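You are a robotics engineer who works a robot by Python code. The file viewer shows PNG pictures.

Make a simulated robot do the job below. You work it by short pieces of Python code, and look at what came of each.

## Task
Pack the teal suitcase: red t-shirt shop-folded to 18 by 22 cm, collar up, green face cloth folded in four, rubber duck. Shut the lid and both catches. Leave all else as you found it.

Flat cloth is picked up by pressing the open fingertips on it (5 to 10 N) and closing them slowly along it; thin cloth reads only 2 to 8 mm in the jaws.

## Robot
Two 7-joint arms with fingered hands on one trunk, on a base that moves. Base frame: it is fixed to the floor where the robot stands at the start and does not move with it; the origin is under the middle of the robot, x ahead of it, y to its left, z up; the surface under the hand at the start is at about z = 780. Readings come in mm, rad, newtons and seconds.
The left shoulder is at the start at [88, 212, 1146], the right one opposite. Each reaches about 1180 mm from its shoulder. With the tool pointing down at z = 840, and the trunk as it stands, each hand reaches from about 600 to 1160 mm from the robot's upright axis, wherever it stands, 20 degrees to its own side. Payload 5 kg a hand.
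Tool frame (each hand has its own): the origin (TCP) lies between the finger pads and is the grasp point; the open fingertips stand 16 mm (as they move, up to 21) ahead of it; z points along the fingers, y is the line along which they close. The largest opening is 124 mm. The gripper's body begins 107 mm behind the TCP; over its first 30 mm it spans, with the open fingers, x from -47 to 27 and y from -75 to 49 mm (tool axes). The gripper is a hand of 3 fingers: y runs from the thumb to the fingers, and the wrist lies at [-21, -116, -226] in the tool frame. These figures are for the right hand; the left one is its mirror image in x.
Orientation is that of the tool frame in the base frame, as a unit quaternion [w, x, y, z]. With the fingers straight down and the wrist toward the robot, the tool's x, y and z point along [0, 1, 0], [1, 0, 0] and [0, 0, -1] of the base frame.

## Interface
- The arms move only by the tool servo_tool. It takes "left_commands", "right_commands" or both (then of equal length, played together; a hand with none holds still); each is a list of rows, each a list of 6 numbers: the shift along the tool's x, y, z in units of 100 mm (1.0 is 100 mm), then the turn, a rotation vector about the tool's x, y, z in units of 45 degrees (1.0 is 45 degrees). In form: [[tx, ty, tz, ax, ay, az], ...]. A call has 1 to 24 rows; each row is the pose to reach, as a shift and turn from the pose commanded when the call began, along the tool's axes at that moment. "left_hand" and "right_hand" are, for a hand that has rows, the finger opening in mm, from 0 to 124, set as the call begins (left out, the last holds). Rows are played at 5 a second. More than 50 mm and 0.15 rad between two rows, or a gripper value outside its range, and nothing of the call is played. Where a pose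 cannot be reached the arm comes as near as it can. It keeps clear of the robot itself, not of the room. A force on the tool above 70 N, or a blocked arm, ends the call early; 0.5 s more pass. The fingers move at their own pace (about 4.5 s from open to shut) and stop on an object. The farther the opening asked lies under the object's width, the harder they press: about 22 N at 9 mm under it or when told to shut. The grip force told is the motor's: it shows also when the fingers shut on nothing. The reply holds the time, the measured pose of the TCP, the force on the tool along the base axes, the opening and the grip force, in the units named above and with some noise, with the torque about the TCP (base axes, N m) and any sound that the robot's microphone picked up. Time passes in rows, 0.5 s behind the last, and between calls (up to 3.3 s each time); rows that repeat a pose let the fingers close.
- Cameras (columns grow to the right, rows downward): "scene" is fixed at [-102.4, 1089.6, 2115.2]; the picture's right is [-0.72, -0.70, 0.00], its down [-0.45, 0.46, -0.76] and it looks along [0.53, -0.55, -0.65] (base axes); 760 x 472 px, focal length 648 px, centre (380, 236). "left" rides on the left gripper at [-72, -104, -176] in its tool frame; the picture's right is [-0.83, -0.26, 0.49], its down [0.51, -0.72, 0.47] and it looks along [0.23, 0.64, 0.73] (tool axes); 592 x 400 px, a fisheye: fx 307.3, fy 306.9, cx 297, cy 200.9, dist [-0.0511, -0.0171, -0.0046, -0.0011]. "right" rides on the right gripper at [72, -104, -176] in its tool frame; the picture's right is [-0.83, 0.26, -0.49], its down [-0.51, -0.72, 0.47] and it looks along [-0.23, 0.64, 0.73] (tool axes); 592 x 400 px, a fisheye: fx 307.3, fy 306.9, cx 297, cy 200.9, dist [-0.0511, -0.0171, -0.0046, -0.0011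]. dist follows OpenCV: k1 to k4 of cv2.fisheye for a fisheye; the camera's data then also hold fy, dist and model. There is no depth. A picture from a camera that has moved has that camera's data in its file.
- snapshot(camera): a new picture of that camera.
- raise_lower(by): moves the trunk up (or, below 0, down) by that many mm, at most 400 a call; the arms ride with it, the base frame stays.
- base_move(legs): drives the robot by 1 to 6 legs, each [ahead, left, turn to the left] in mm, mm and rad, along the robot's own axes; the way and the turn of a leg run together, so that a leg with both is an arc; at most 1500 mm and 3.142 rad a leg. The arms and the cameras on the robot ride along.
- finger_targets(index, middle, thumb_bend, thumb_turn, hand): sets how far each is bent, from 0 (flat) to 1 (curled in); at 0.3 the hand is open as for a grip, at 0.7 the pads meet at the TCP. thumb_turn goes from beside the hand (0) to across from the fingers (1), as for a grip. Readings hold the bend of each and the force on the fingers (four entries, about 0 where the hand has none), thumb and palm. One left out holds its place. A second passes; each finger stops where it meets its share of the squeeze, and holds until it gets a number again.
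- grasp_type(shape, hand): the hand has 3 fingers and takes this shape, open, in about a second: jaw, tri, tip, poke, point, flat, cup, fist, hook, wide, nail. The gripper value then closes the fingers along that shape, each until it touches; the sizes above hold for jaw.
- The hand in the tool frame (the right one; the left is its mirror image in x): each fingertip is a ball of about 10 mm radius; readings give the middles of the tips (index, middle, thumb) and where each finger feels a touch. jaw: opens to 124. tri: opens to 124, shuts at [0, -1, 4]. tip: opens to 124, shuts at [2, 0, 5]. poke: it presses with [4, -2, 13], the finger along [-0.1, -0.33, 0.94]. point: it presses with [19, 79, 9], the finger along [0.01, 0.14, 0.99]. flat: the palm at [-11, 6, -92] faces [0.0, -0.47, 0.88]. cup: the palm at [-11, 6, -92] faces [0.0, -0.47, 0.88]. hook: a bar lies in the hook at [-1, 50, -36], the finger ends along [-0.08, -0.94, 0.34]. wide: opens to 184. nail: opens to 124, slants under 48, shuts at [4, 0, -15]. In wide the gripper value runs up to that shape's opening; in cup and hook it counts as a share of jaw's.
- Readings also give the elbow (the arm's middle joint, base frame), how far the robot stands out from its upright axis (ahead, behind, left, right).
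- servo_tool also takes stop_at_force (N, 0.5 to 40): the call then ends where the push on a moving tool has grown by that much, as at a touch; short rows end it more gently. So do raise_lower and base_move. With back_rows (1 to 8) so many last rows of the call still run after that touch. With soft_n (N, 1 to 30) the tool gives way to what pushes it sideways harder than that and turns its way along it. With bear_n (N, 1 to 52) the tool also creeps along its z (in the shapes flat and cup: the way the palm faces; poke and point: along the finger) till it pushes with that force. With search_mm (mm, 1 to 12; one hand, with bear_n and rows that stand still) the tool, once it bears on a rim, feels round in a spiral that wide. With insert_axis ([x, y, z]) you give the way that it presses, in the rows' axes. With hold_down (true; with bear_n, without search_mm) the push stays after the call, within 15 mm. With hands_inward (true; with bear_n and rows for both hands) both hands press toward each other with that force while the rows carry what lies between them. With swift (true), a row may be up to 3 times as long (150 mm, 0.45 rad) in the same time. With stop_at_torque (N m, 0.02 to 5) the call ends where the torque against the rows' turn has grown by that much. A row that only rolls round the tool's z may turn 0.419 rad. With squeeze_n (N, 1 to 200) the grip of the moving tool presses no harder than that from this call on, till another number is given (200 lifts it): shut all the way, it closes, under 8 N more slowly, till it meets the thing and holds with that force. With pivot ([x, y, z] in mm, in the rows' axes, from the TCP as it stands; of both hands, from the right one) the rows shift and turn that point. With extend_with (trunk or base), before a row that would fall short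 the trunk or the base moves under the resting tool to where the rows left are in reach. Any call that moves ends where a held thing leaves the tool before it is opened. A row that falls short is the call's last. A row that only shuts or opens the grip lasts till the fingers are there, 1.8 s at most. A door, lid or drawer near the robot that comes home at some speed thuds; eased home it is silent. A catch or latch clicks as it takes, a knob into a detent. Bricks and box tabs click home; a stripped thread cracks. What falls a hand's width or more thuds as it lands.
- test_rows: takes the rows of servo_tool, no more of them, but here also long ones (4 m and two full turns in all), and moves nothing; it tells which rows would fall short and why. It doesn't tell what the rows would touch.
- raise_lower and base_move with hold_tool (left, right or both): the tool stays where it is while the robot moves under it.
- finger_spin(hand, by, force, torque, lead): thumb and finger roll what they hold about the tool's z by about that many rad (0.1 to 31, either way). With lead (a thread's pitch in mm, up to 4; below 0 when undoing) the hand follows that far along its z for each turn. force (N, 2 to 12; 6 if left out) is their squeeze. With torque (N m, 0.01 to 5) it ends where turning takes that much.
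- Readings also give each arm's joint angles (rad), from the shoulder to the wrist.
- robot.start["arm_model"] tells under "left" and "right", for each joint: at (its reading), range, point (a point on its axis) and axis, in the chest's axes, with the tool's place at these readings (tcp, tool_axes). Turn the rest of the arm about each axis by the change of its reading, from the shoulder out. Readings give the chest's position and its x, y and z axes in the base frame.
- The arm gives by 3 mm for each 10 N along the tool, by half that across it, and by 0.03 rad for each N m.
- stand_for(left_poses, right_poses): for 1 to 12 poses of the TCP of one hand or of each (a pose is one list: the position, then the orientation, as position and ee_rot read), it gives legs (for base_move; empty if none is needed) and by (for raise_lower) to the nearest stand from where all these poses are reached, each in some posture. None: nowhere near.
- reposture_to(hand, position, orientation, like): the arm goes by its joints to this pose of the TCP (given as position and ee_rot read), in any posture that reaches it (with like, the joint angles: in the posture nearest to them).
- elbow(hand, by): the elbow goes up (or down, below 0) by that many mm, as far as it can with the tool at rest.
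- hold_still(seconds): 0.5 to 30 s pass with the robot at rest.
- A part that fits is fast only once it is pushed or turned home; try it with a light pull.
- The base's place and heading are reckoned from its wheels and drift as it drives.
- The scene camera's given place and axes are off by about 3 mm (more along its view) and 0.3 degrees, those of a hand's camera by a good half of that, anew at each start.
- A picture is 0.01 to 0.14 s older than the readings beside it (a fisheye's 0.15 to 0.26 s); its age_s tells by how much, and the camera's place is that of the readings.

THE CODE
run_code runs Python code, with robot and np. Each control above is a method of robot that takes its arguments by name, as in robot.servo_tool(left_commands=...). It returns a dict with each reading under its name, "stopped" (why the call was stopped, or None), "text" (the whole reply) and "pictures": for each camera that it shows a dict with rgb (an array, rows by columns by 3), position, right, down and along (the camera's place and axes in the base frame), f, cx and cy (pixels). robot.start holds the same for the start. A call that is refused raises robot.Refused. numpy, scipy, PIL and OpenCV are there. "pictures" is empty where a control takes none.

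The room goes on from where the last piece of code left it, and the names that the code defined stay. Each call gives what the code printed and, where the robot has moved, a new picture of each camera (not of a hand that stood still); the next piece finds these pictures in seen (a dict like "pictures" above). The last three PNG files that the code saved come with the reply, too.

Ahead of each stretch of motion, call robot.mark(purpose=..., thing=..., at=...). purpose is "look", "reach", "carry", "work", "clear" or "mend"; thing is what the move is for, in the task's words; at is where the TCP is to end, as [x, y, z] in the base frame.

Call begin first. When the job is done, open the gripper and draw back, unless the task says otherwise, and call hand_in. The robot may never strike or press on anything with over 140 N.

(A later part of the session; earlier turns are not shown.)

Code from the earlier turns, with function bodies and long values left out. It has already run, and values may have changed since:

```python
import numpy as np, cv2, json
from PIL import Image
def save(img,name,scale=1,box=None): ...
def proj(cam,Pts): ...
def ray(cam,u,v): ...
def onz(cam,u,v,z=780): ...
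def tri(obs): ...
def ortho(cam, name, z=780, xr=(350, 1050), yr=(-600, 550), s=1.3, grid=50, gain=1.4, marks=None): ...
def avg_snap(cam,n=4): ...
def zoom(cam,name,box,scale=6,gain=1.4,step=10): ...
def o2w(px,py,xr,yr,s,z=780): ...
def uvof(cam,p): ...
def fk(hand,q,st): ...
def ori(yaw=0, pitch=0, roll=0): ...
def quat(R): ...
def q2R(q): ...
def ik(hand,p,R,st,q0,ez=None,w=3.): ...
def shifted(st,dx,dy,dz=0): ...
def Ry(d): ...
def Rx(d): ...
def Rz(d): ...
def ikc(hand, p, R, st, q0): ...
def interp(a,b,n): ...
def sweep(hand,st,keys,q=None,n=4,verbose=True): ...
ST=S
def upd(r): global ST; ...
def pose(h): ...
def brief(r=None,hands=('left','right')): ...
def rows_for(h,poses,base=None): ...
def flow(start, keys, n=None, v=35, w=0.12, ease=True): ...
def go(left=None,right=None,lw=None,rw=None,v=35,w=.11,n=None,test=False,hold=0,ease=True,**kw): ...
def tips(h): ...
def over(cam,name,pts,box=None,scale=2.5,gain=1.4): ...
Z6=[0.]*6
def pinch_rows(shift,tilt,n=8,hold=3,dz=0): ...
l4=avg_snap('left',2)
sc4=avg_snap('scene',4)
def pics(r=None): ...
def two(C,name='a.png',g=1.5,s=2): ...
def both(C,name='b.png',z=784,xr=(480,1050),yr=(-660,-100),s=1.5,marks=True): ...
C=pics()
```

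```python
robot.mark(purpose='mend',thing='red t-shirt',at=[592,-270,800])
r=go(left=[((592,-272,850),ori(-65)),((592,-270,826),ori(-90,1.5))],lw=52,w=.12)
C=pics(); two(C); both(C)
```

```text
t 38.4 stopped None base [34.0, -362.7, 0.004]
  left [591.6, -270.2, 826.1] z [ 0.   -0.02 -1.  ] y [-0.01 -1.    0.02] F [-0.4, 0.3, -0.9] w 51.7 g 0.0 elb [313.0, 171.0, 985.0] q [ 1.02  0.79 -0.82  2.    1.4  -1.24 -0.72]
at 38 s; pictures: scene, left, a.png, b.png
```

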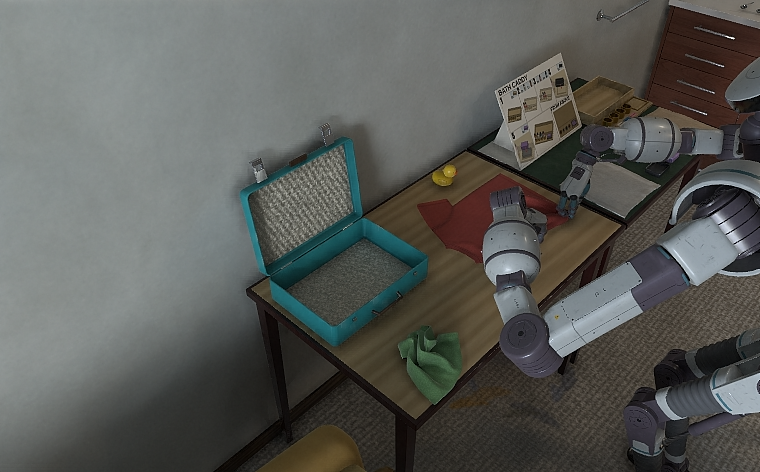

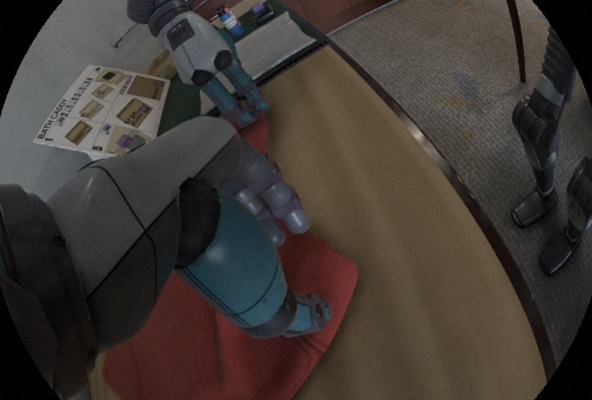

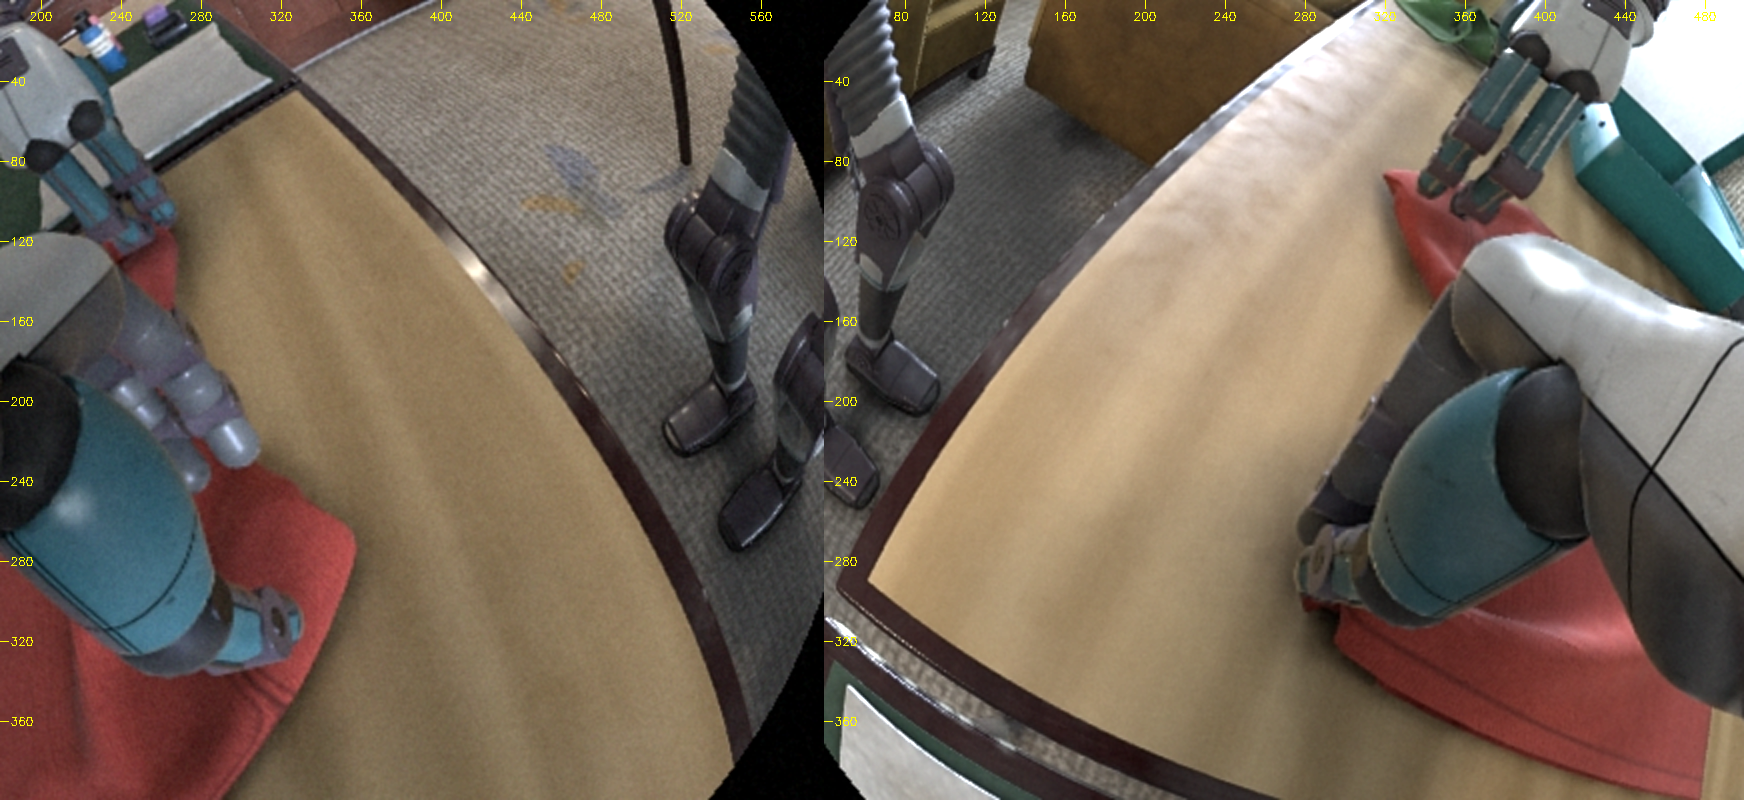

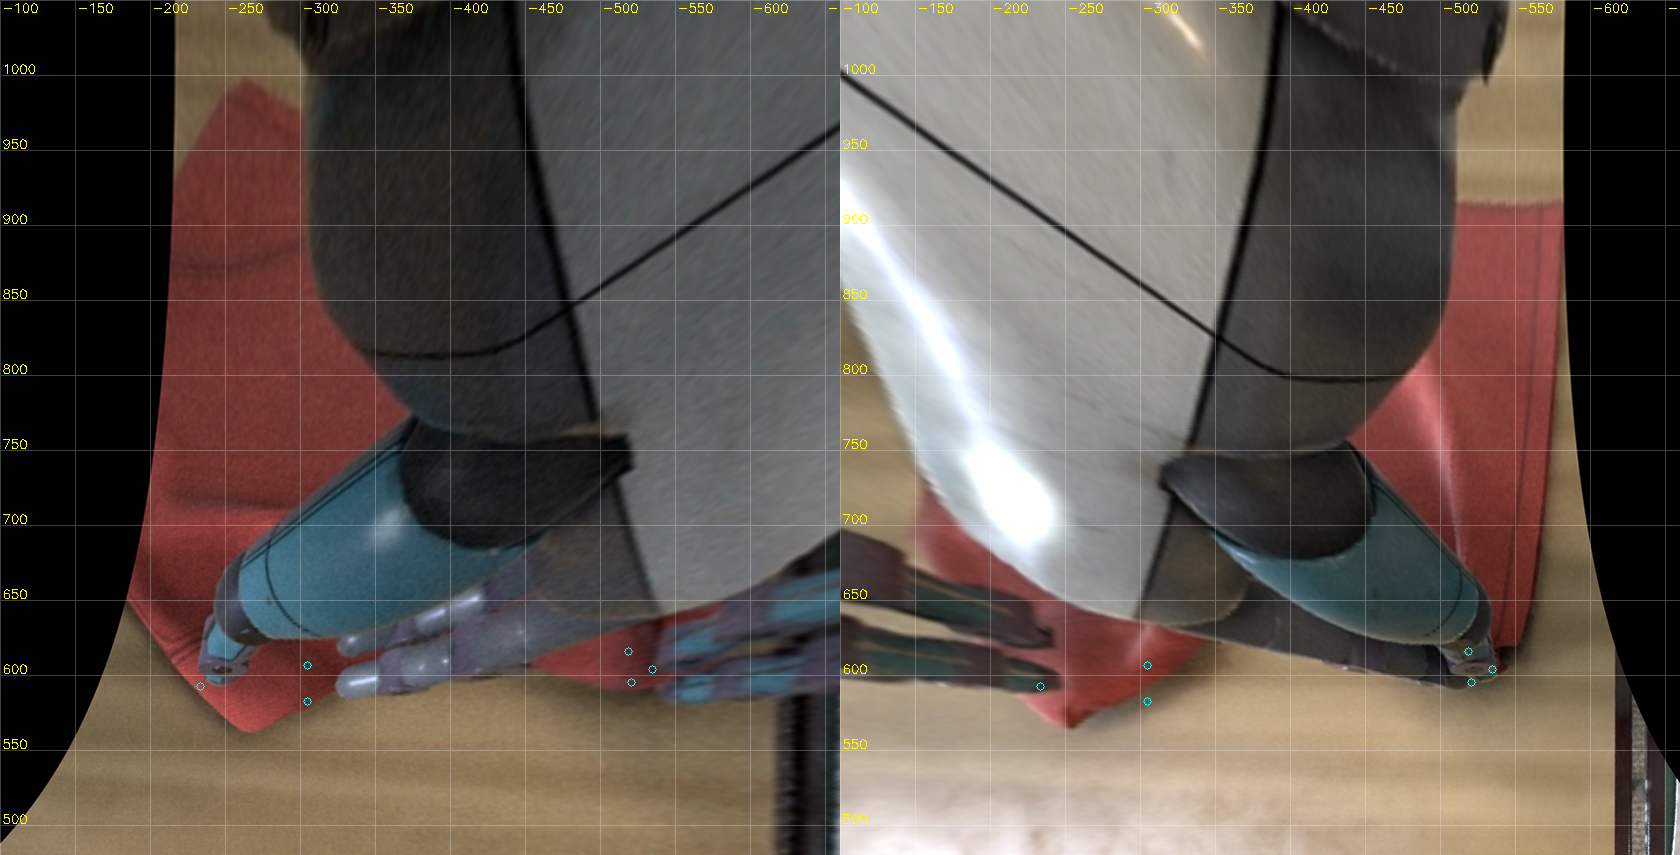

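```python
robot.mark(purpose='mend',thing='red t-shirt',at=[565,-255,806])
r=go(left=[((593,-272,806),ori(-90,1.5))],n=3)
r=upd(robot.servo_tool(left_commands=[Z6]*6,bear_n=8)); brief(r,['left'])
r=upd(robot.servo_tool(left_commands=[Z6]*12,left_hand=0,bear_n=8)); brief(r,['left']); print(r['left_fingertips'],r['left_bend'])
r=go(left=[((588,-268,809),ori(-90)),((556,-250,810),ori(-90))],n=5); print(r['left_fingertips'],r['left_bend'])
C=pics(); two(C); both(C)
```

```text
t 39.4 stopped None base [34.0, -362.7, 0.004]
  left [593.5, -271.2, 806.2] z [-0.01 -0.03 -1.  ] y [ 0.01 -1.    0.03] F [0.4, -0.2, -0.4] w 51.7 g 0.2 elb [309.2, 166.8, 977.9] q [ 1.    0.78 -0.83  1.96  1.39 -1.22 -0.74]
t 41.0 stopped None base [34.0, -362.7, 0.004]
  left [593.1, -272.0, 796.7] z [-0.   -0.03 -1.  ] y [ 0.01 -1.    0.03] F [-0.2, 0.8, 8.4] w 52.2 g 0.1 elb [307.0, 166.2, 975.0] q [ 0.99  0.78 -0.84  1.96  1.38 -1.21 -0.75]
t 45.8 stopped None base [34.0, -362.7, 0.004]
  left [592.4, -271.9, 796.8] z [-0.   -0.03 -1.  ] y [ 0.01 -1.    0.03] F [-1.0, 0.9, 8.2] w 0.0 g 22.0 elb [307.0, 166.2, 975.0] q [ 0.99  0.78 -0.84  1.96  1.38 -1.21 -0.75]
   > left_touch: [-, -, [-2.8, -20.6, 16.7]]
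[[-5.1, 5.8, 5.8], [15.5, 9.2, 3.9], [2.6, -15.8, 4.1]] [0.68, 0.7, 0.69, 1.0]
t 47.4 stopped None base [34.0, -362.7, 0.004]
  left [557.0, -250.1, 806.9] z [ 0. -0. -1.] y [-0. -1.  0.] F [0.4, -1.3, -0.7] w 0.0 g 22.1 elb [281.9, 194.0, 988.8] q [ 0.95  0.86 -0.82  2.06  1.37 -1.2  -0.72]
[[-5.1, 5.8, 5.8], [15.5, 9.2, 3.9], [2.6, -15.8, 4.1]] [0.68, 0.7, 0.69, 1.0]
at 47 s; pictures: scene, left, a.png, b.png
```

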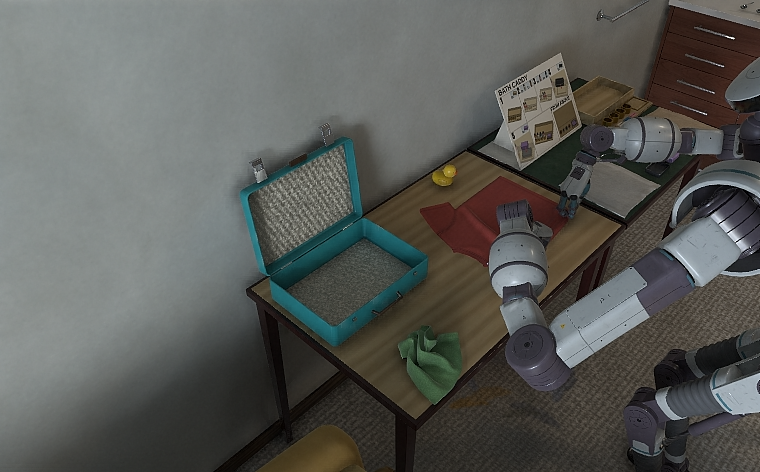

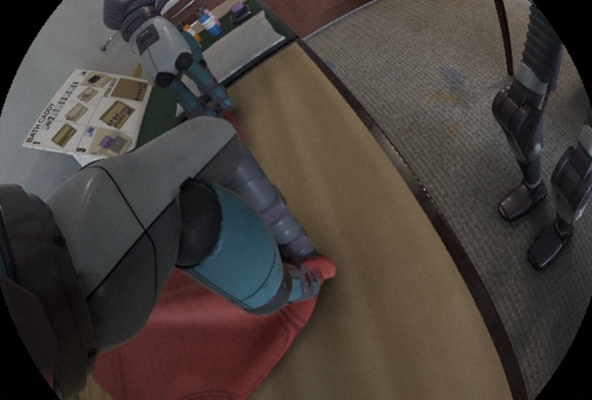

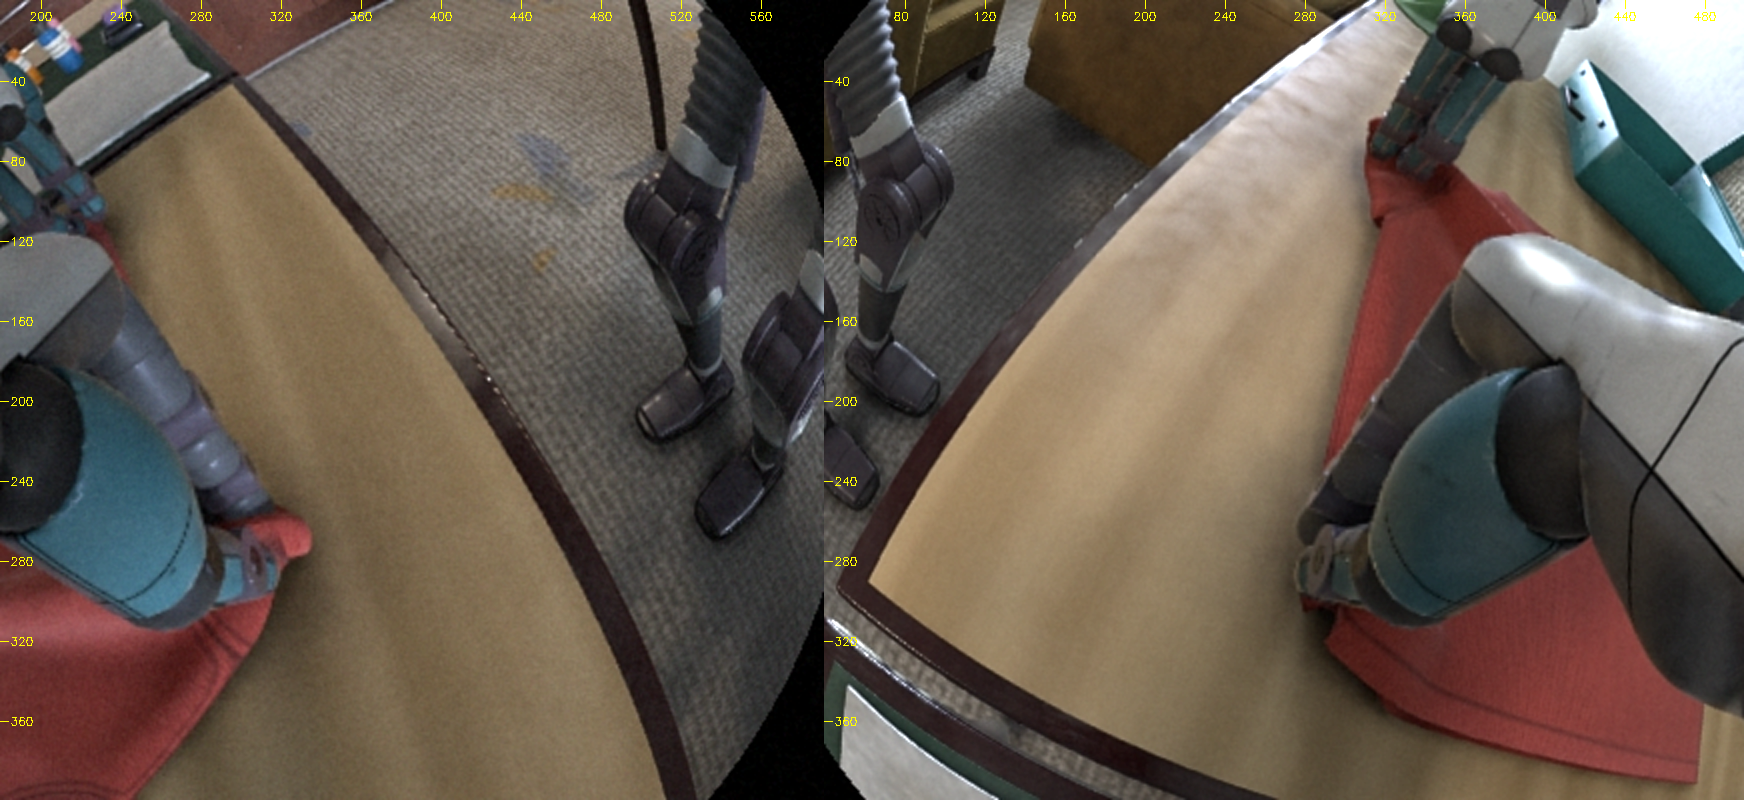

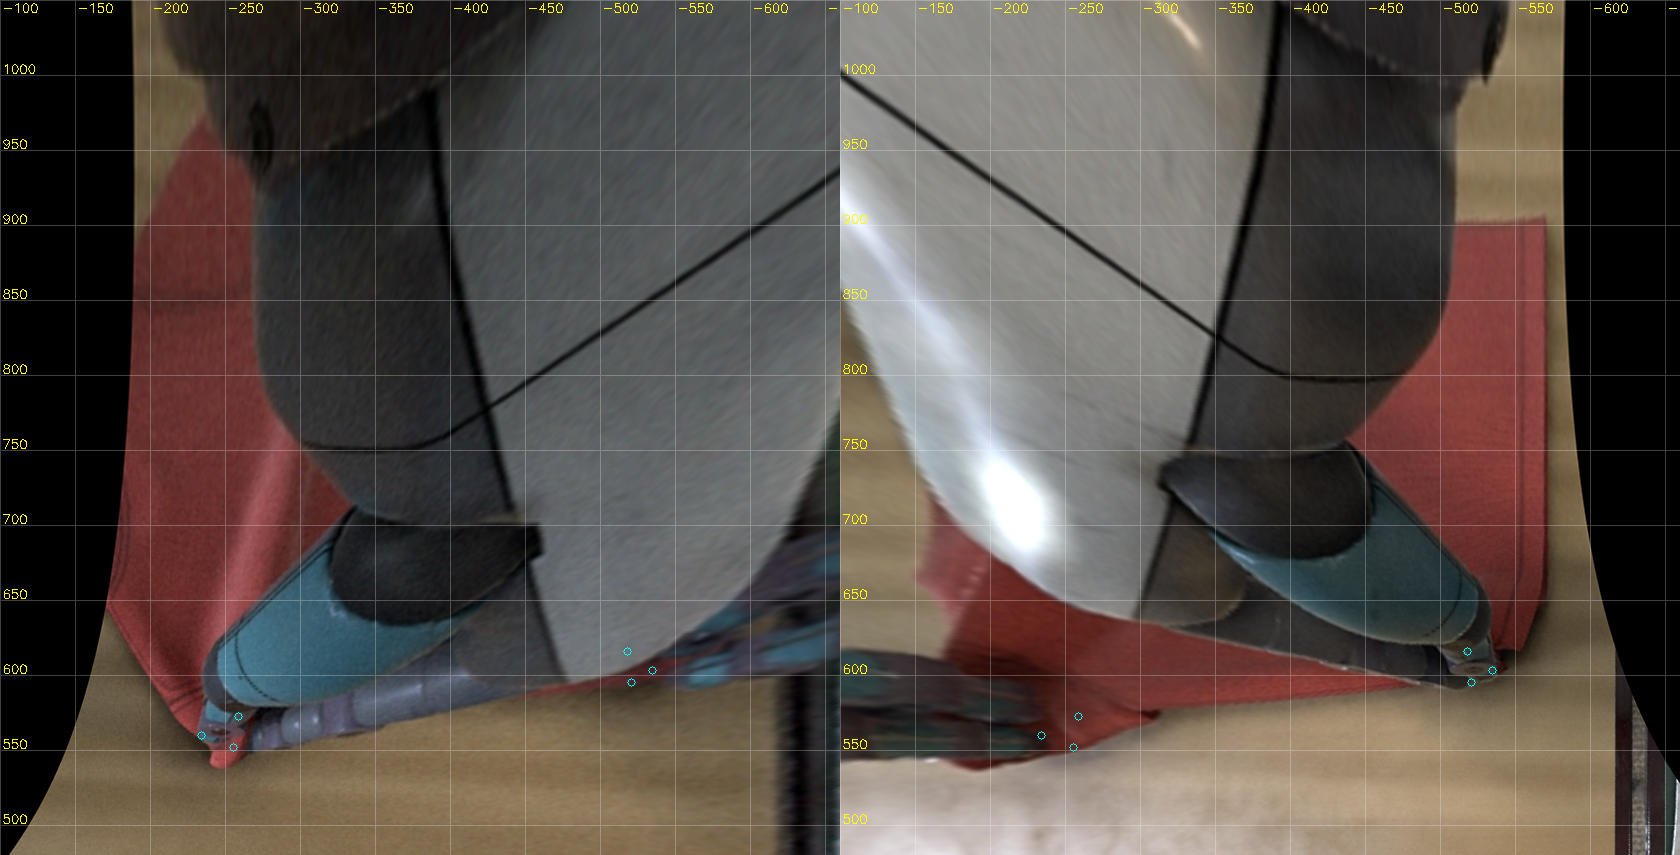

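```python
sc=avg_snap('scene',4)
def scene_map(sc,name='a.png',z=784,xr=(480,1100),yr=(-660,-60),s=1.8,marks=None,off=(6,-6)):
    c=dict(sc); c['position']=sc['position']-np.array([off[0],off[1],0]); return ortho(c,name,z=z,xr=xr,yr=yr,s=s,gain=1.6,marks=marks)
scene_map(sc,marks=list(tips('right'))+list(tips('left')));
```

```text
at 47 s; pictures: a.png
```

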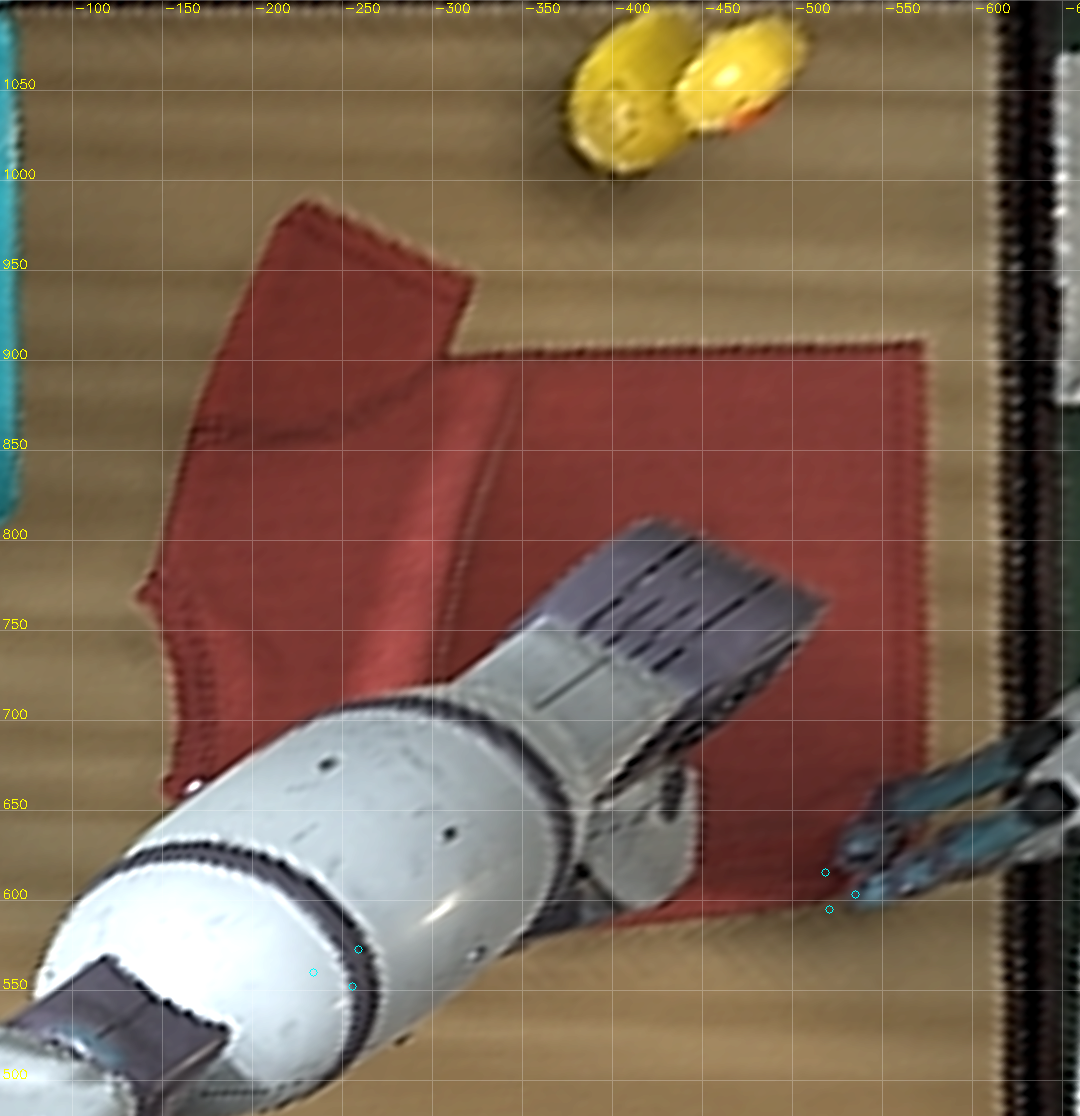

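```python
robot.mark(purpose='work',thing='red t-shirt',at=[728,-250,814])
r=go(left=[((580,-251,845),Ry(8)@ori(-90)),((637,-251,866),Ry(20)@ori(-90)),((697,-251,848),Ry(32)@ori(-90)),((728,-250,814),Ry(40)@ori(-90))],
     right=[((615,-520,827),Ry(8)@ori(90)),((652,-521,838),Ry(20)@ori(90)),((692,-522,828),Ry(32)@ori(90)),((715,-523,812),Ry(40)@ori(90))],n=14)
print(r['left_fingertips'],r['right_fingertips'])
C=pics(); two(C); both(C); scene_map(avg_snap('scene',3),'c.png',marks=list(tips('right'))+list(tips('left')));
```

```text
t 50.6 stopped None base [34.0, -362.7, 0.004]
  left [727.7, -250.2, 813.5] z [-0.64  0.01 -0.76] y [-0.   -1.   -0.01] F [-0.7, -2.0, 0.1] w 0.0 g 21.9 elb [471.9, 6.9, 1012.9] q [ 1.36  0.39 -0.89  0.98  1.75 -1.8  -0.85]
  right [716.2, -523.6, 812.7] z [-0.64  0.   -0.77] y [0. 1. 0.] F [0.6, 1.0, -0.1] w 0.0 g 22.3 elb [458.1, -777.0, 1023.0] q [ 1.36  0.5  -0.95  1.03  1.84 -1.78 -0.88]
[[-5.1, 5.8, 5.8], [15.5, 9.2, 3.9], [2.6, -15.8, 4.1]] [[4.6, -2.5, 3.1], [-16.1, 1.0, 5.4], [-2.4, -14.1, 5.7]]
at 51 s; pictures: scene, right, left, a.png, b.png, c.png
```

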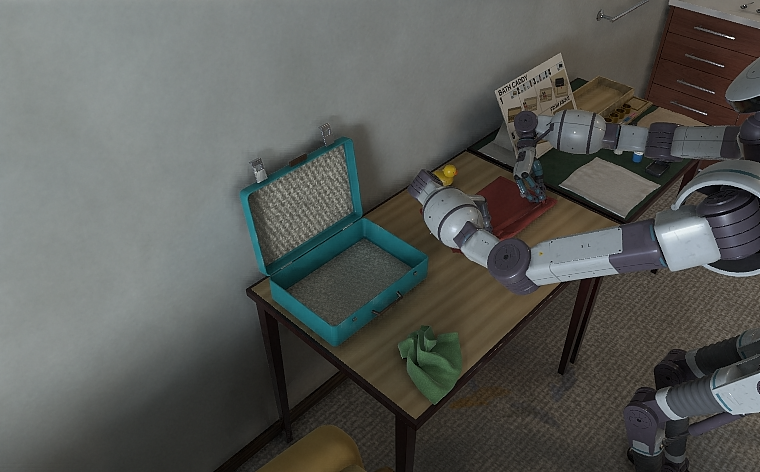

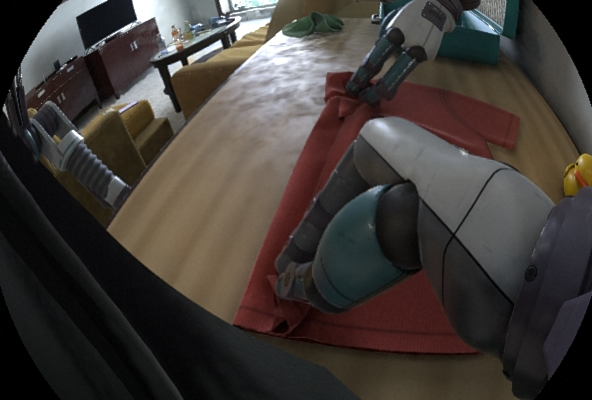

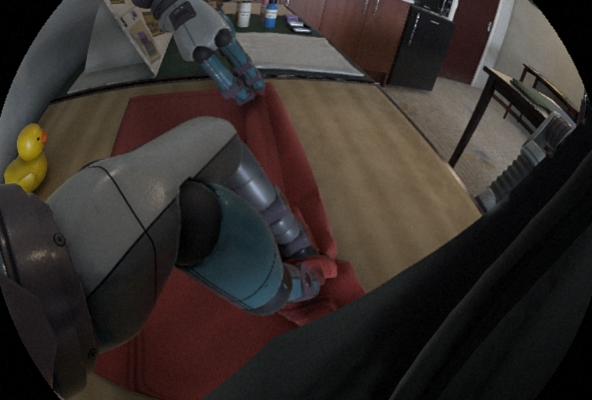

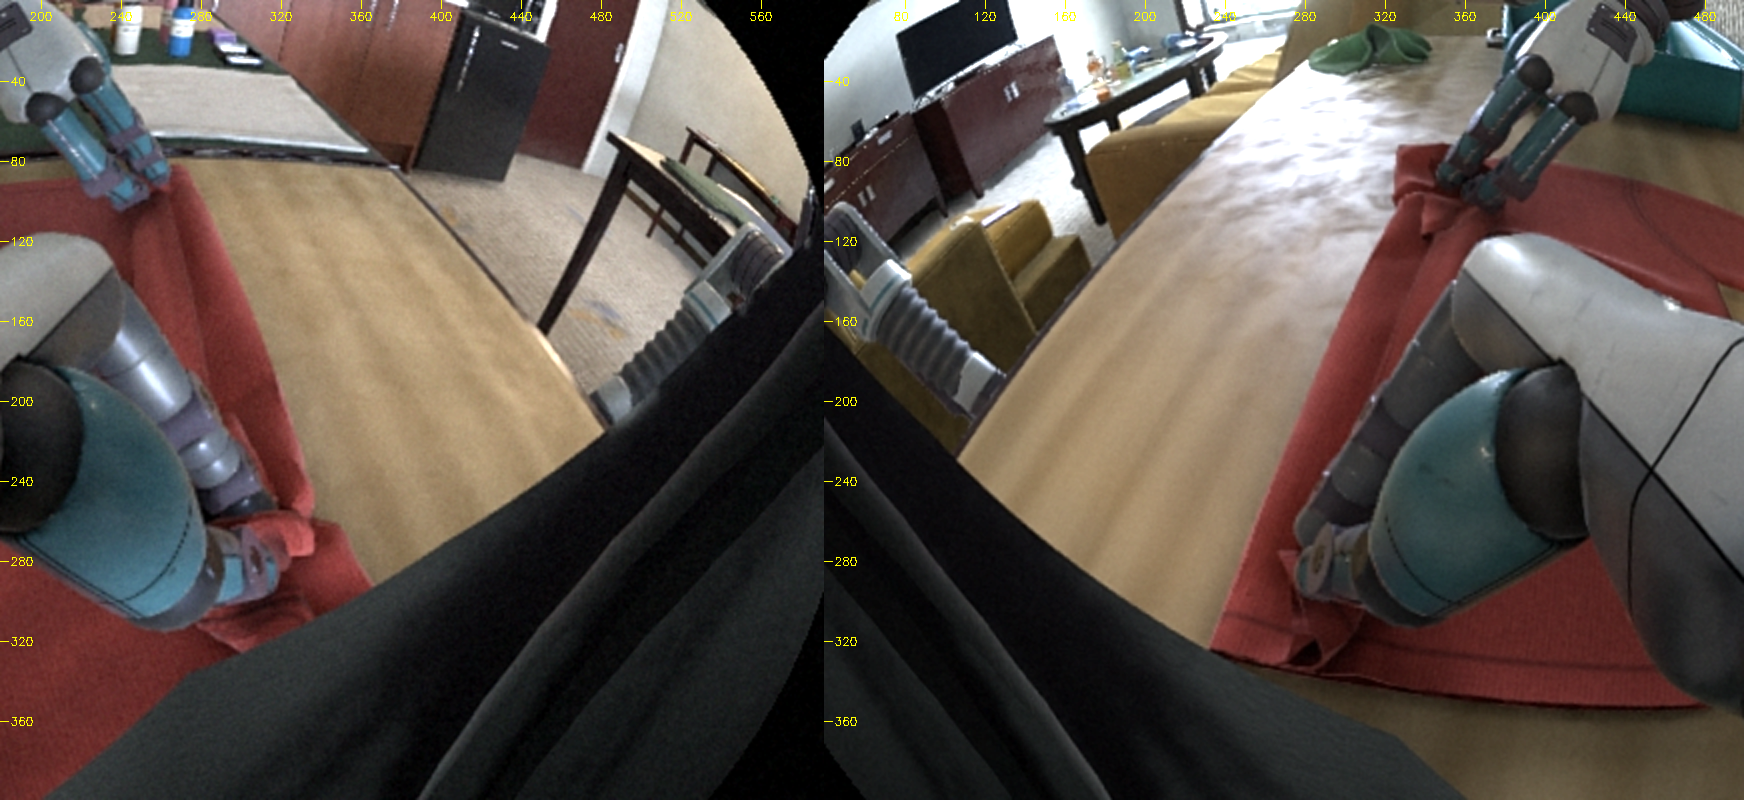

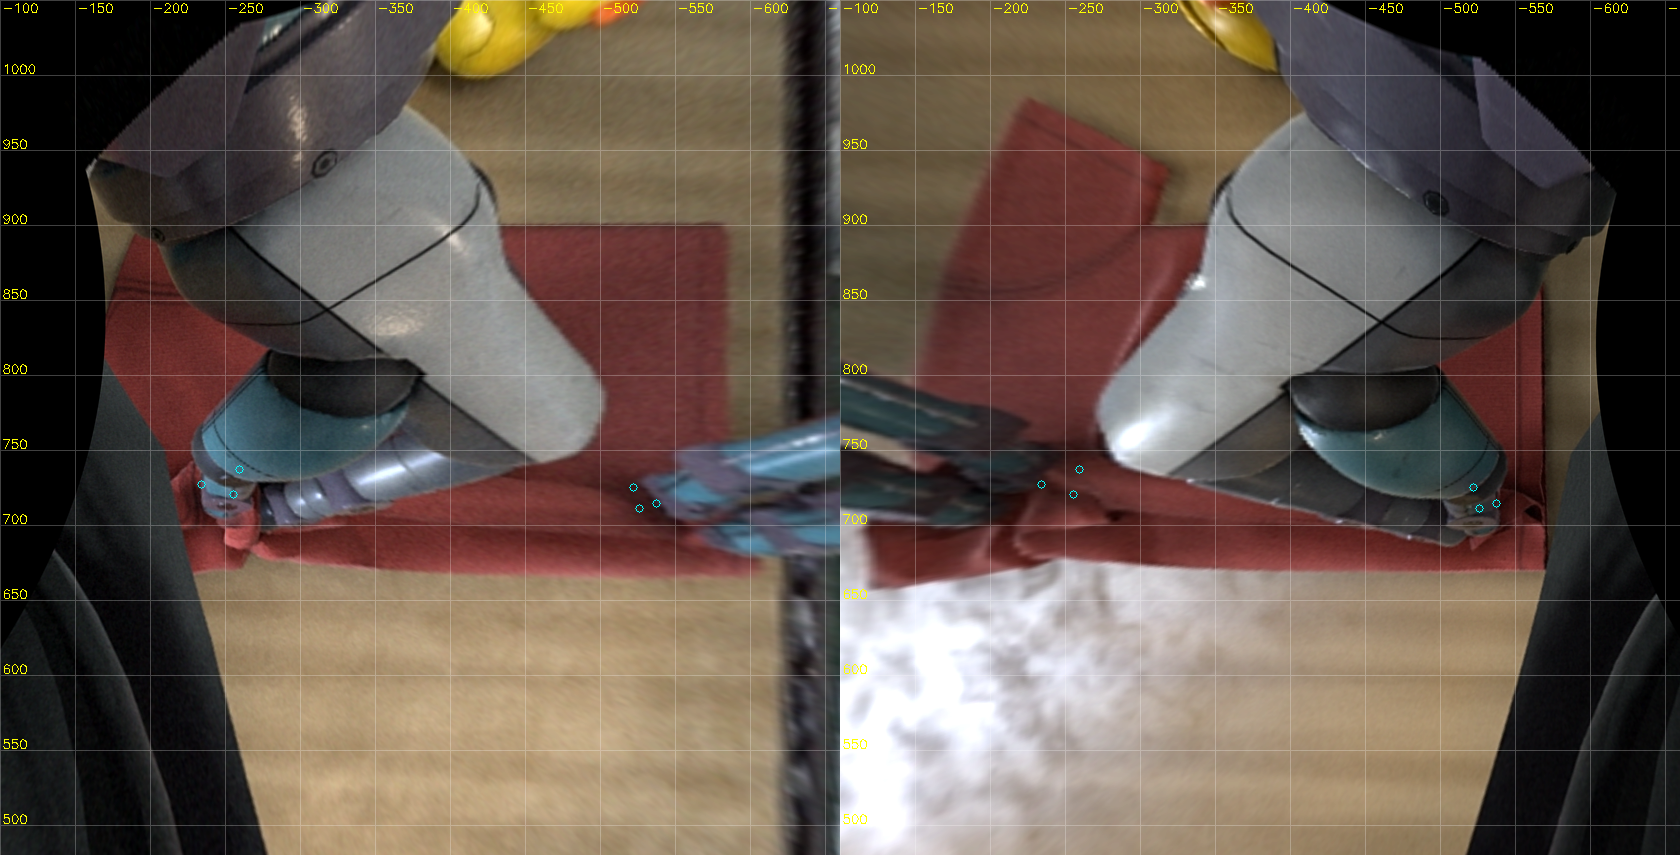

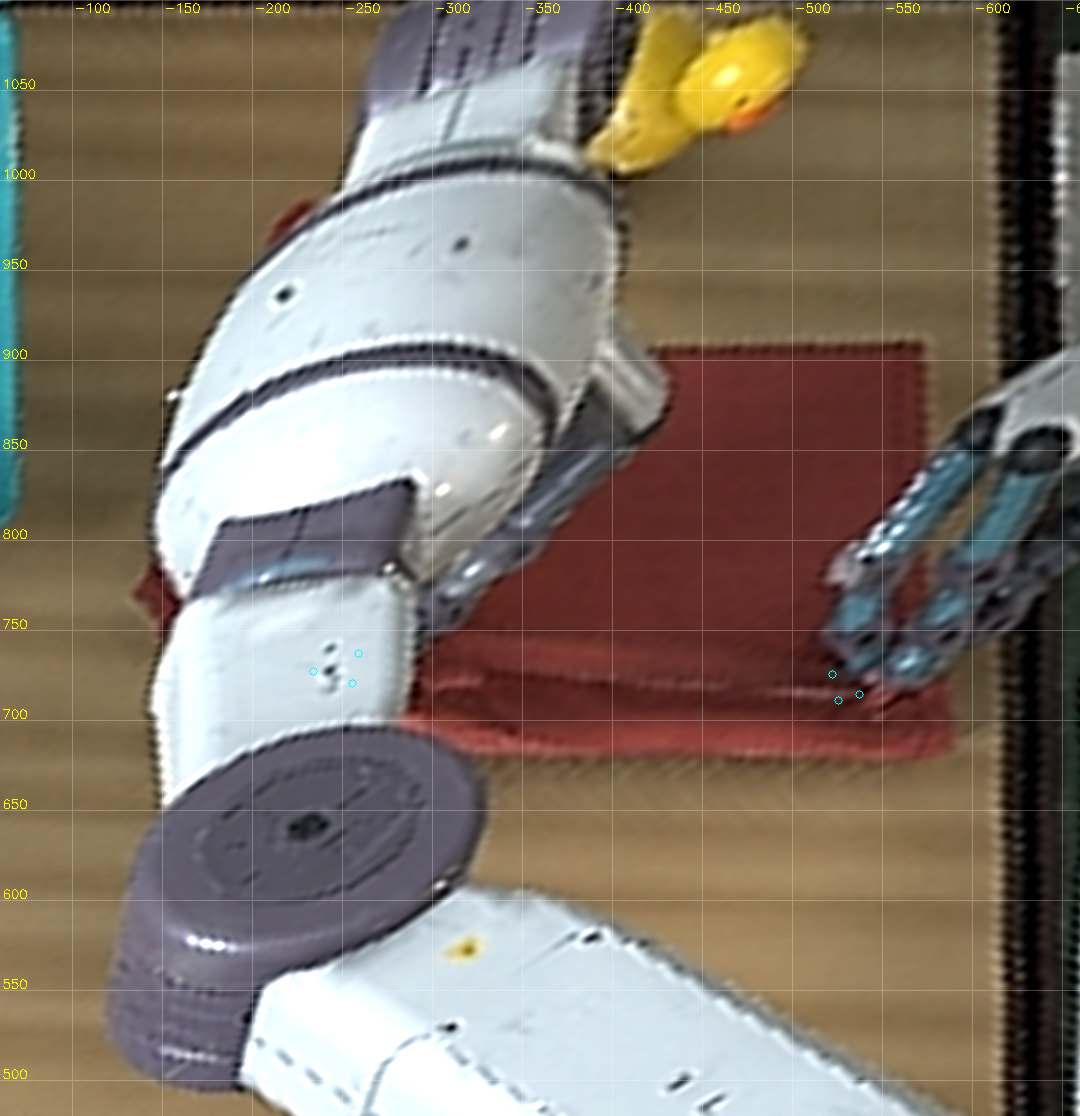

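```python
robot.mark(purpose='work',thing='red t-shirt',at=[690,-248,812])
r=go(left=[((710,-249,818),Ry(40)@ori(-90)),((690,-248,812),Ry(40)@ori(-90))],right=[((704,-523,816),Ry(40)@ori(90)),((690,-524,811),Ry(40)@ori(90))],n=5)
robot.mark(purpose='clear',thing='red t-shirt',at=[790,-230,930])
r=upd(robot.servo_tool(left_commands=[Z6]*6,right_commands=[Z6]*6,left_hand=45,right_hand=45))
r=go(left=[((720,-248,828),Ry(36)@ori(-90)),((770,-235,900),Ry(10)@ori(-80)),((800,-215,940),ori(-60))],right=[((720,-524,826),Ry(36)@ori(90)),((770,-530,890),Ry(10)@ori(80)),((800,-535,920),ori(60))],n=14)
C=pics(); two(C); both(C); scene_map(avg_snap('scene',3),'c.png',marks=list(tips('right'))+list(tips('left')));
```

```text
t 52.3 stopped None base [34.0, -362.7, 0.004]
  left [690.0, -248.0, 811.8] z [-0.64  0.01 -0.77] y [-0.   -1.   -0.01] F [0.1, -1.9, 0.3] w 0.0 g 21.7 elb [445.1, 40.8, 998.0] q [ 1.3   0.47 -0.89  1.15  1.78 -1.76 -0.78]
  right [689.3, -523.4, 811.3] z [-0.64 -0.01 -0.77] y [-0.01  1.   -0.  ] F [0.7, 1.8, 1.7] w 0.0 g 21.5 elb [439.0, -795.9, 1012.9] q [ 1.32  0.54 -0.94  1.15  1.84 -1.76 -0.83]
t 58.1 stopped None base [34.0, -362.7, 0.004]
  left [800.0, -215.1, 939.8] z [ 0. -0. -1.] y [ 0.5  -0.87  0.  ] F [0.1, 0.3, -0.5] w 44.5 g 0.1 elb [409.0, 141.0, 1049.0] q [ 1.33  0.71 -0.8   1.66  1.31 -1.27 -0.37]
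  right [800.1, -535.3, 919.7] z [ 0.  0. -1.] y [0.5  0.86 0.  ] F [0.1, 0.0, -0.2] w 44.1 g 0.0 elb [397.9, -886.0, 1057.9] q [ 1.33  0.76 -0.84  1.65  1.36 -1.21 -0.4 ]
at 58 s; pictures: scene, right, left, a.png, b.png, c.png
```

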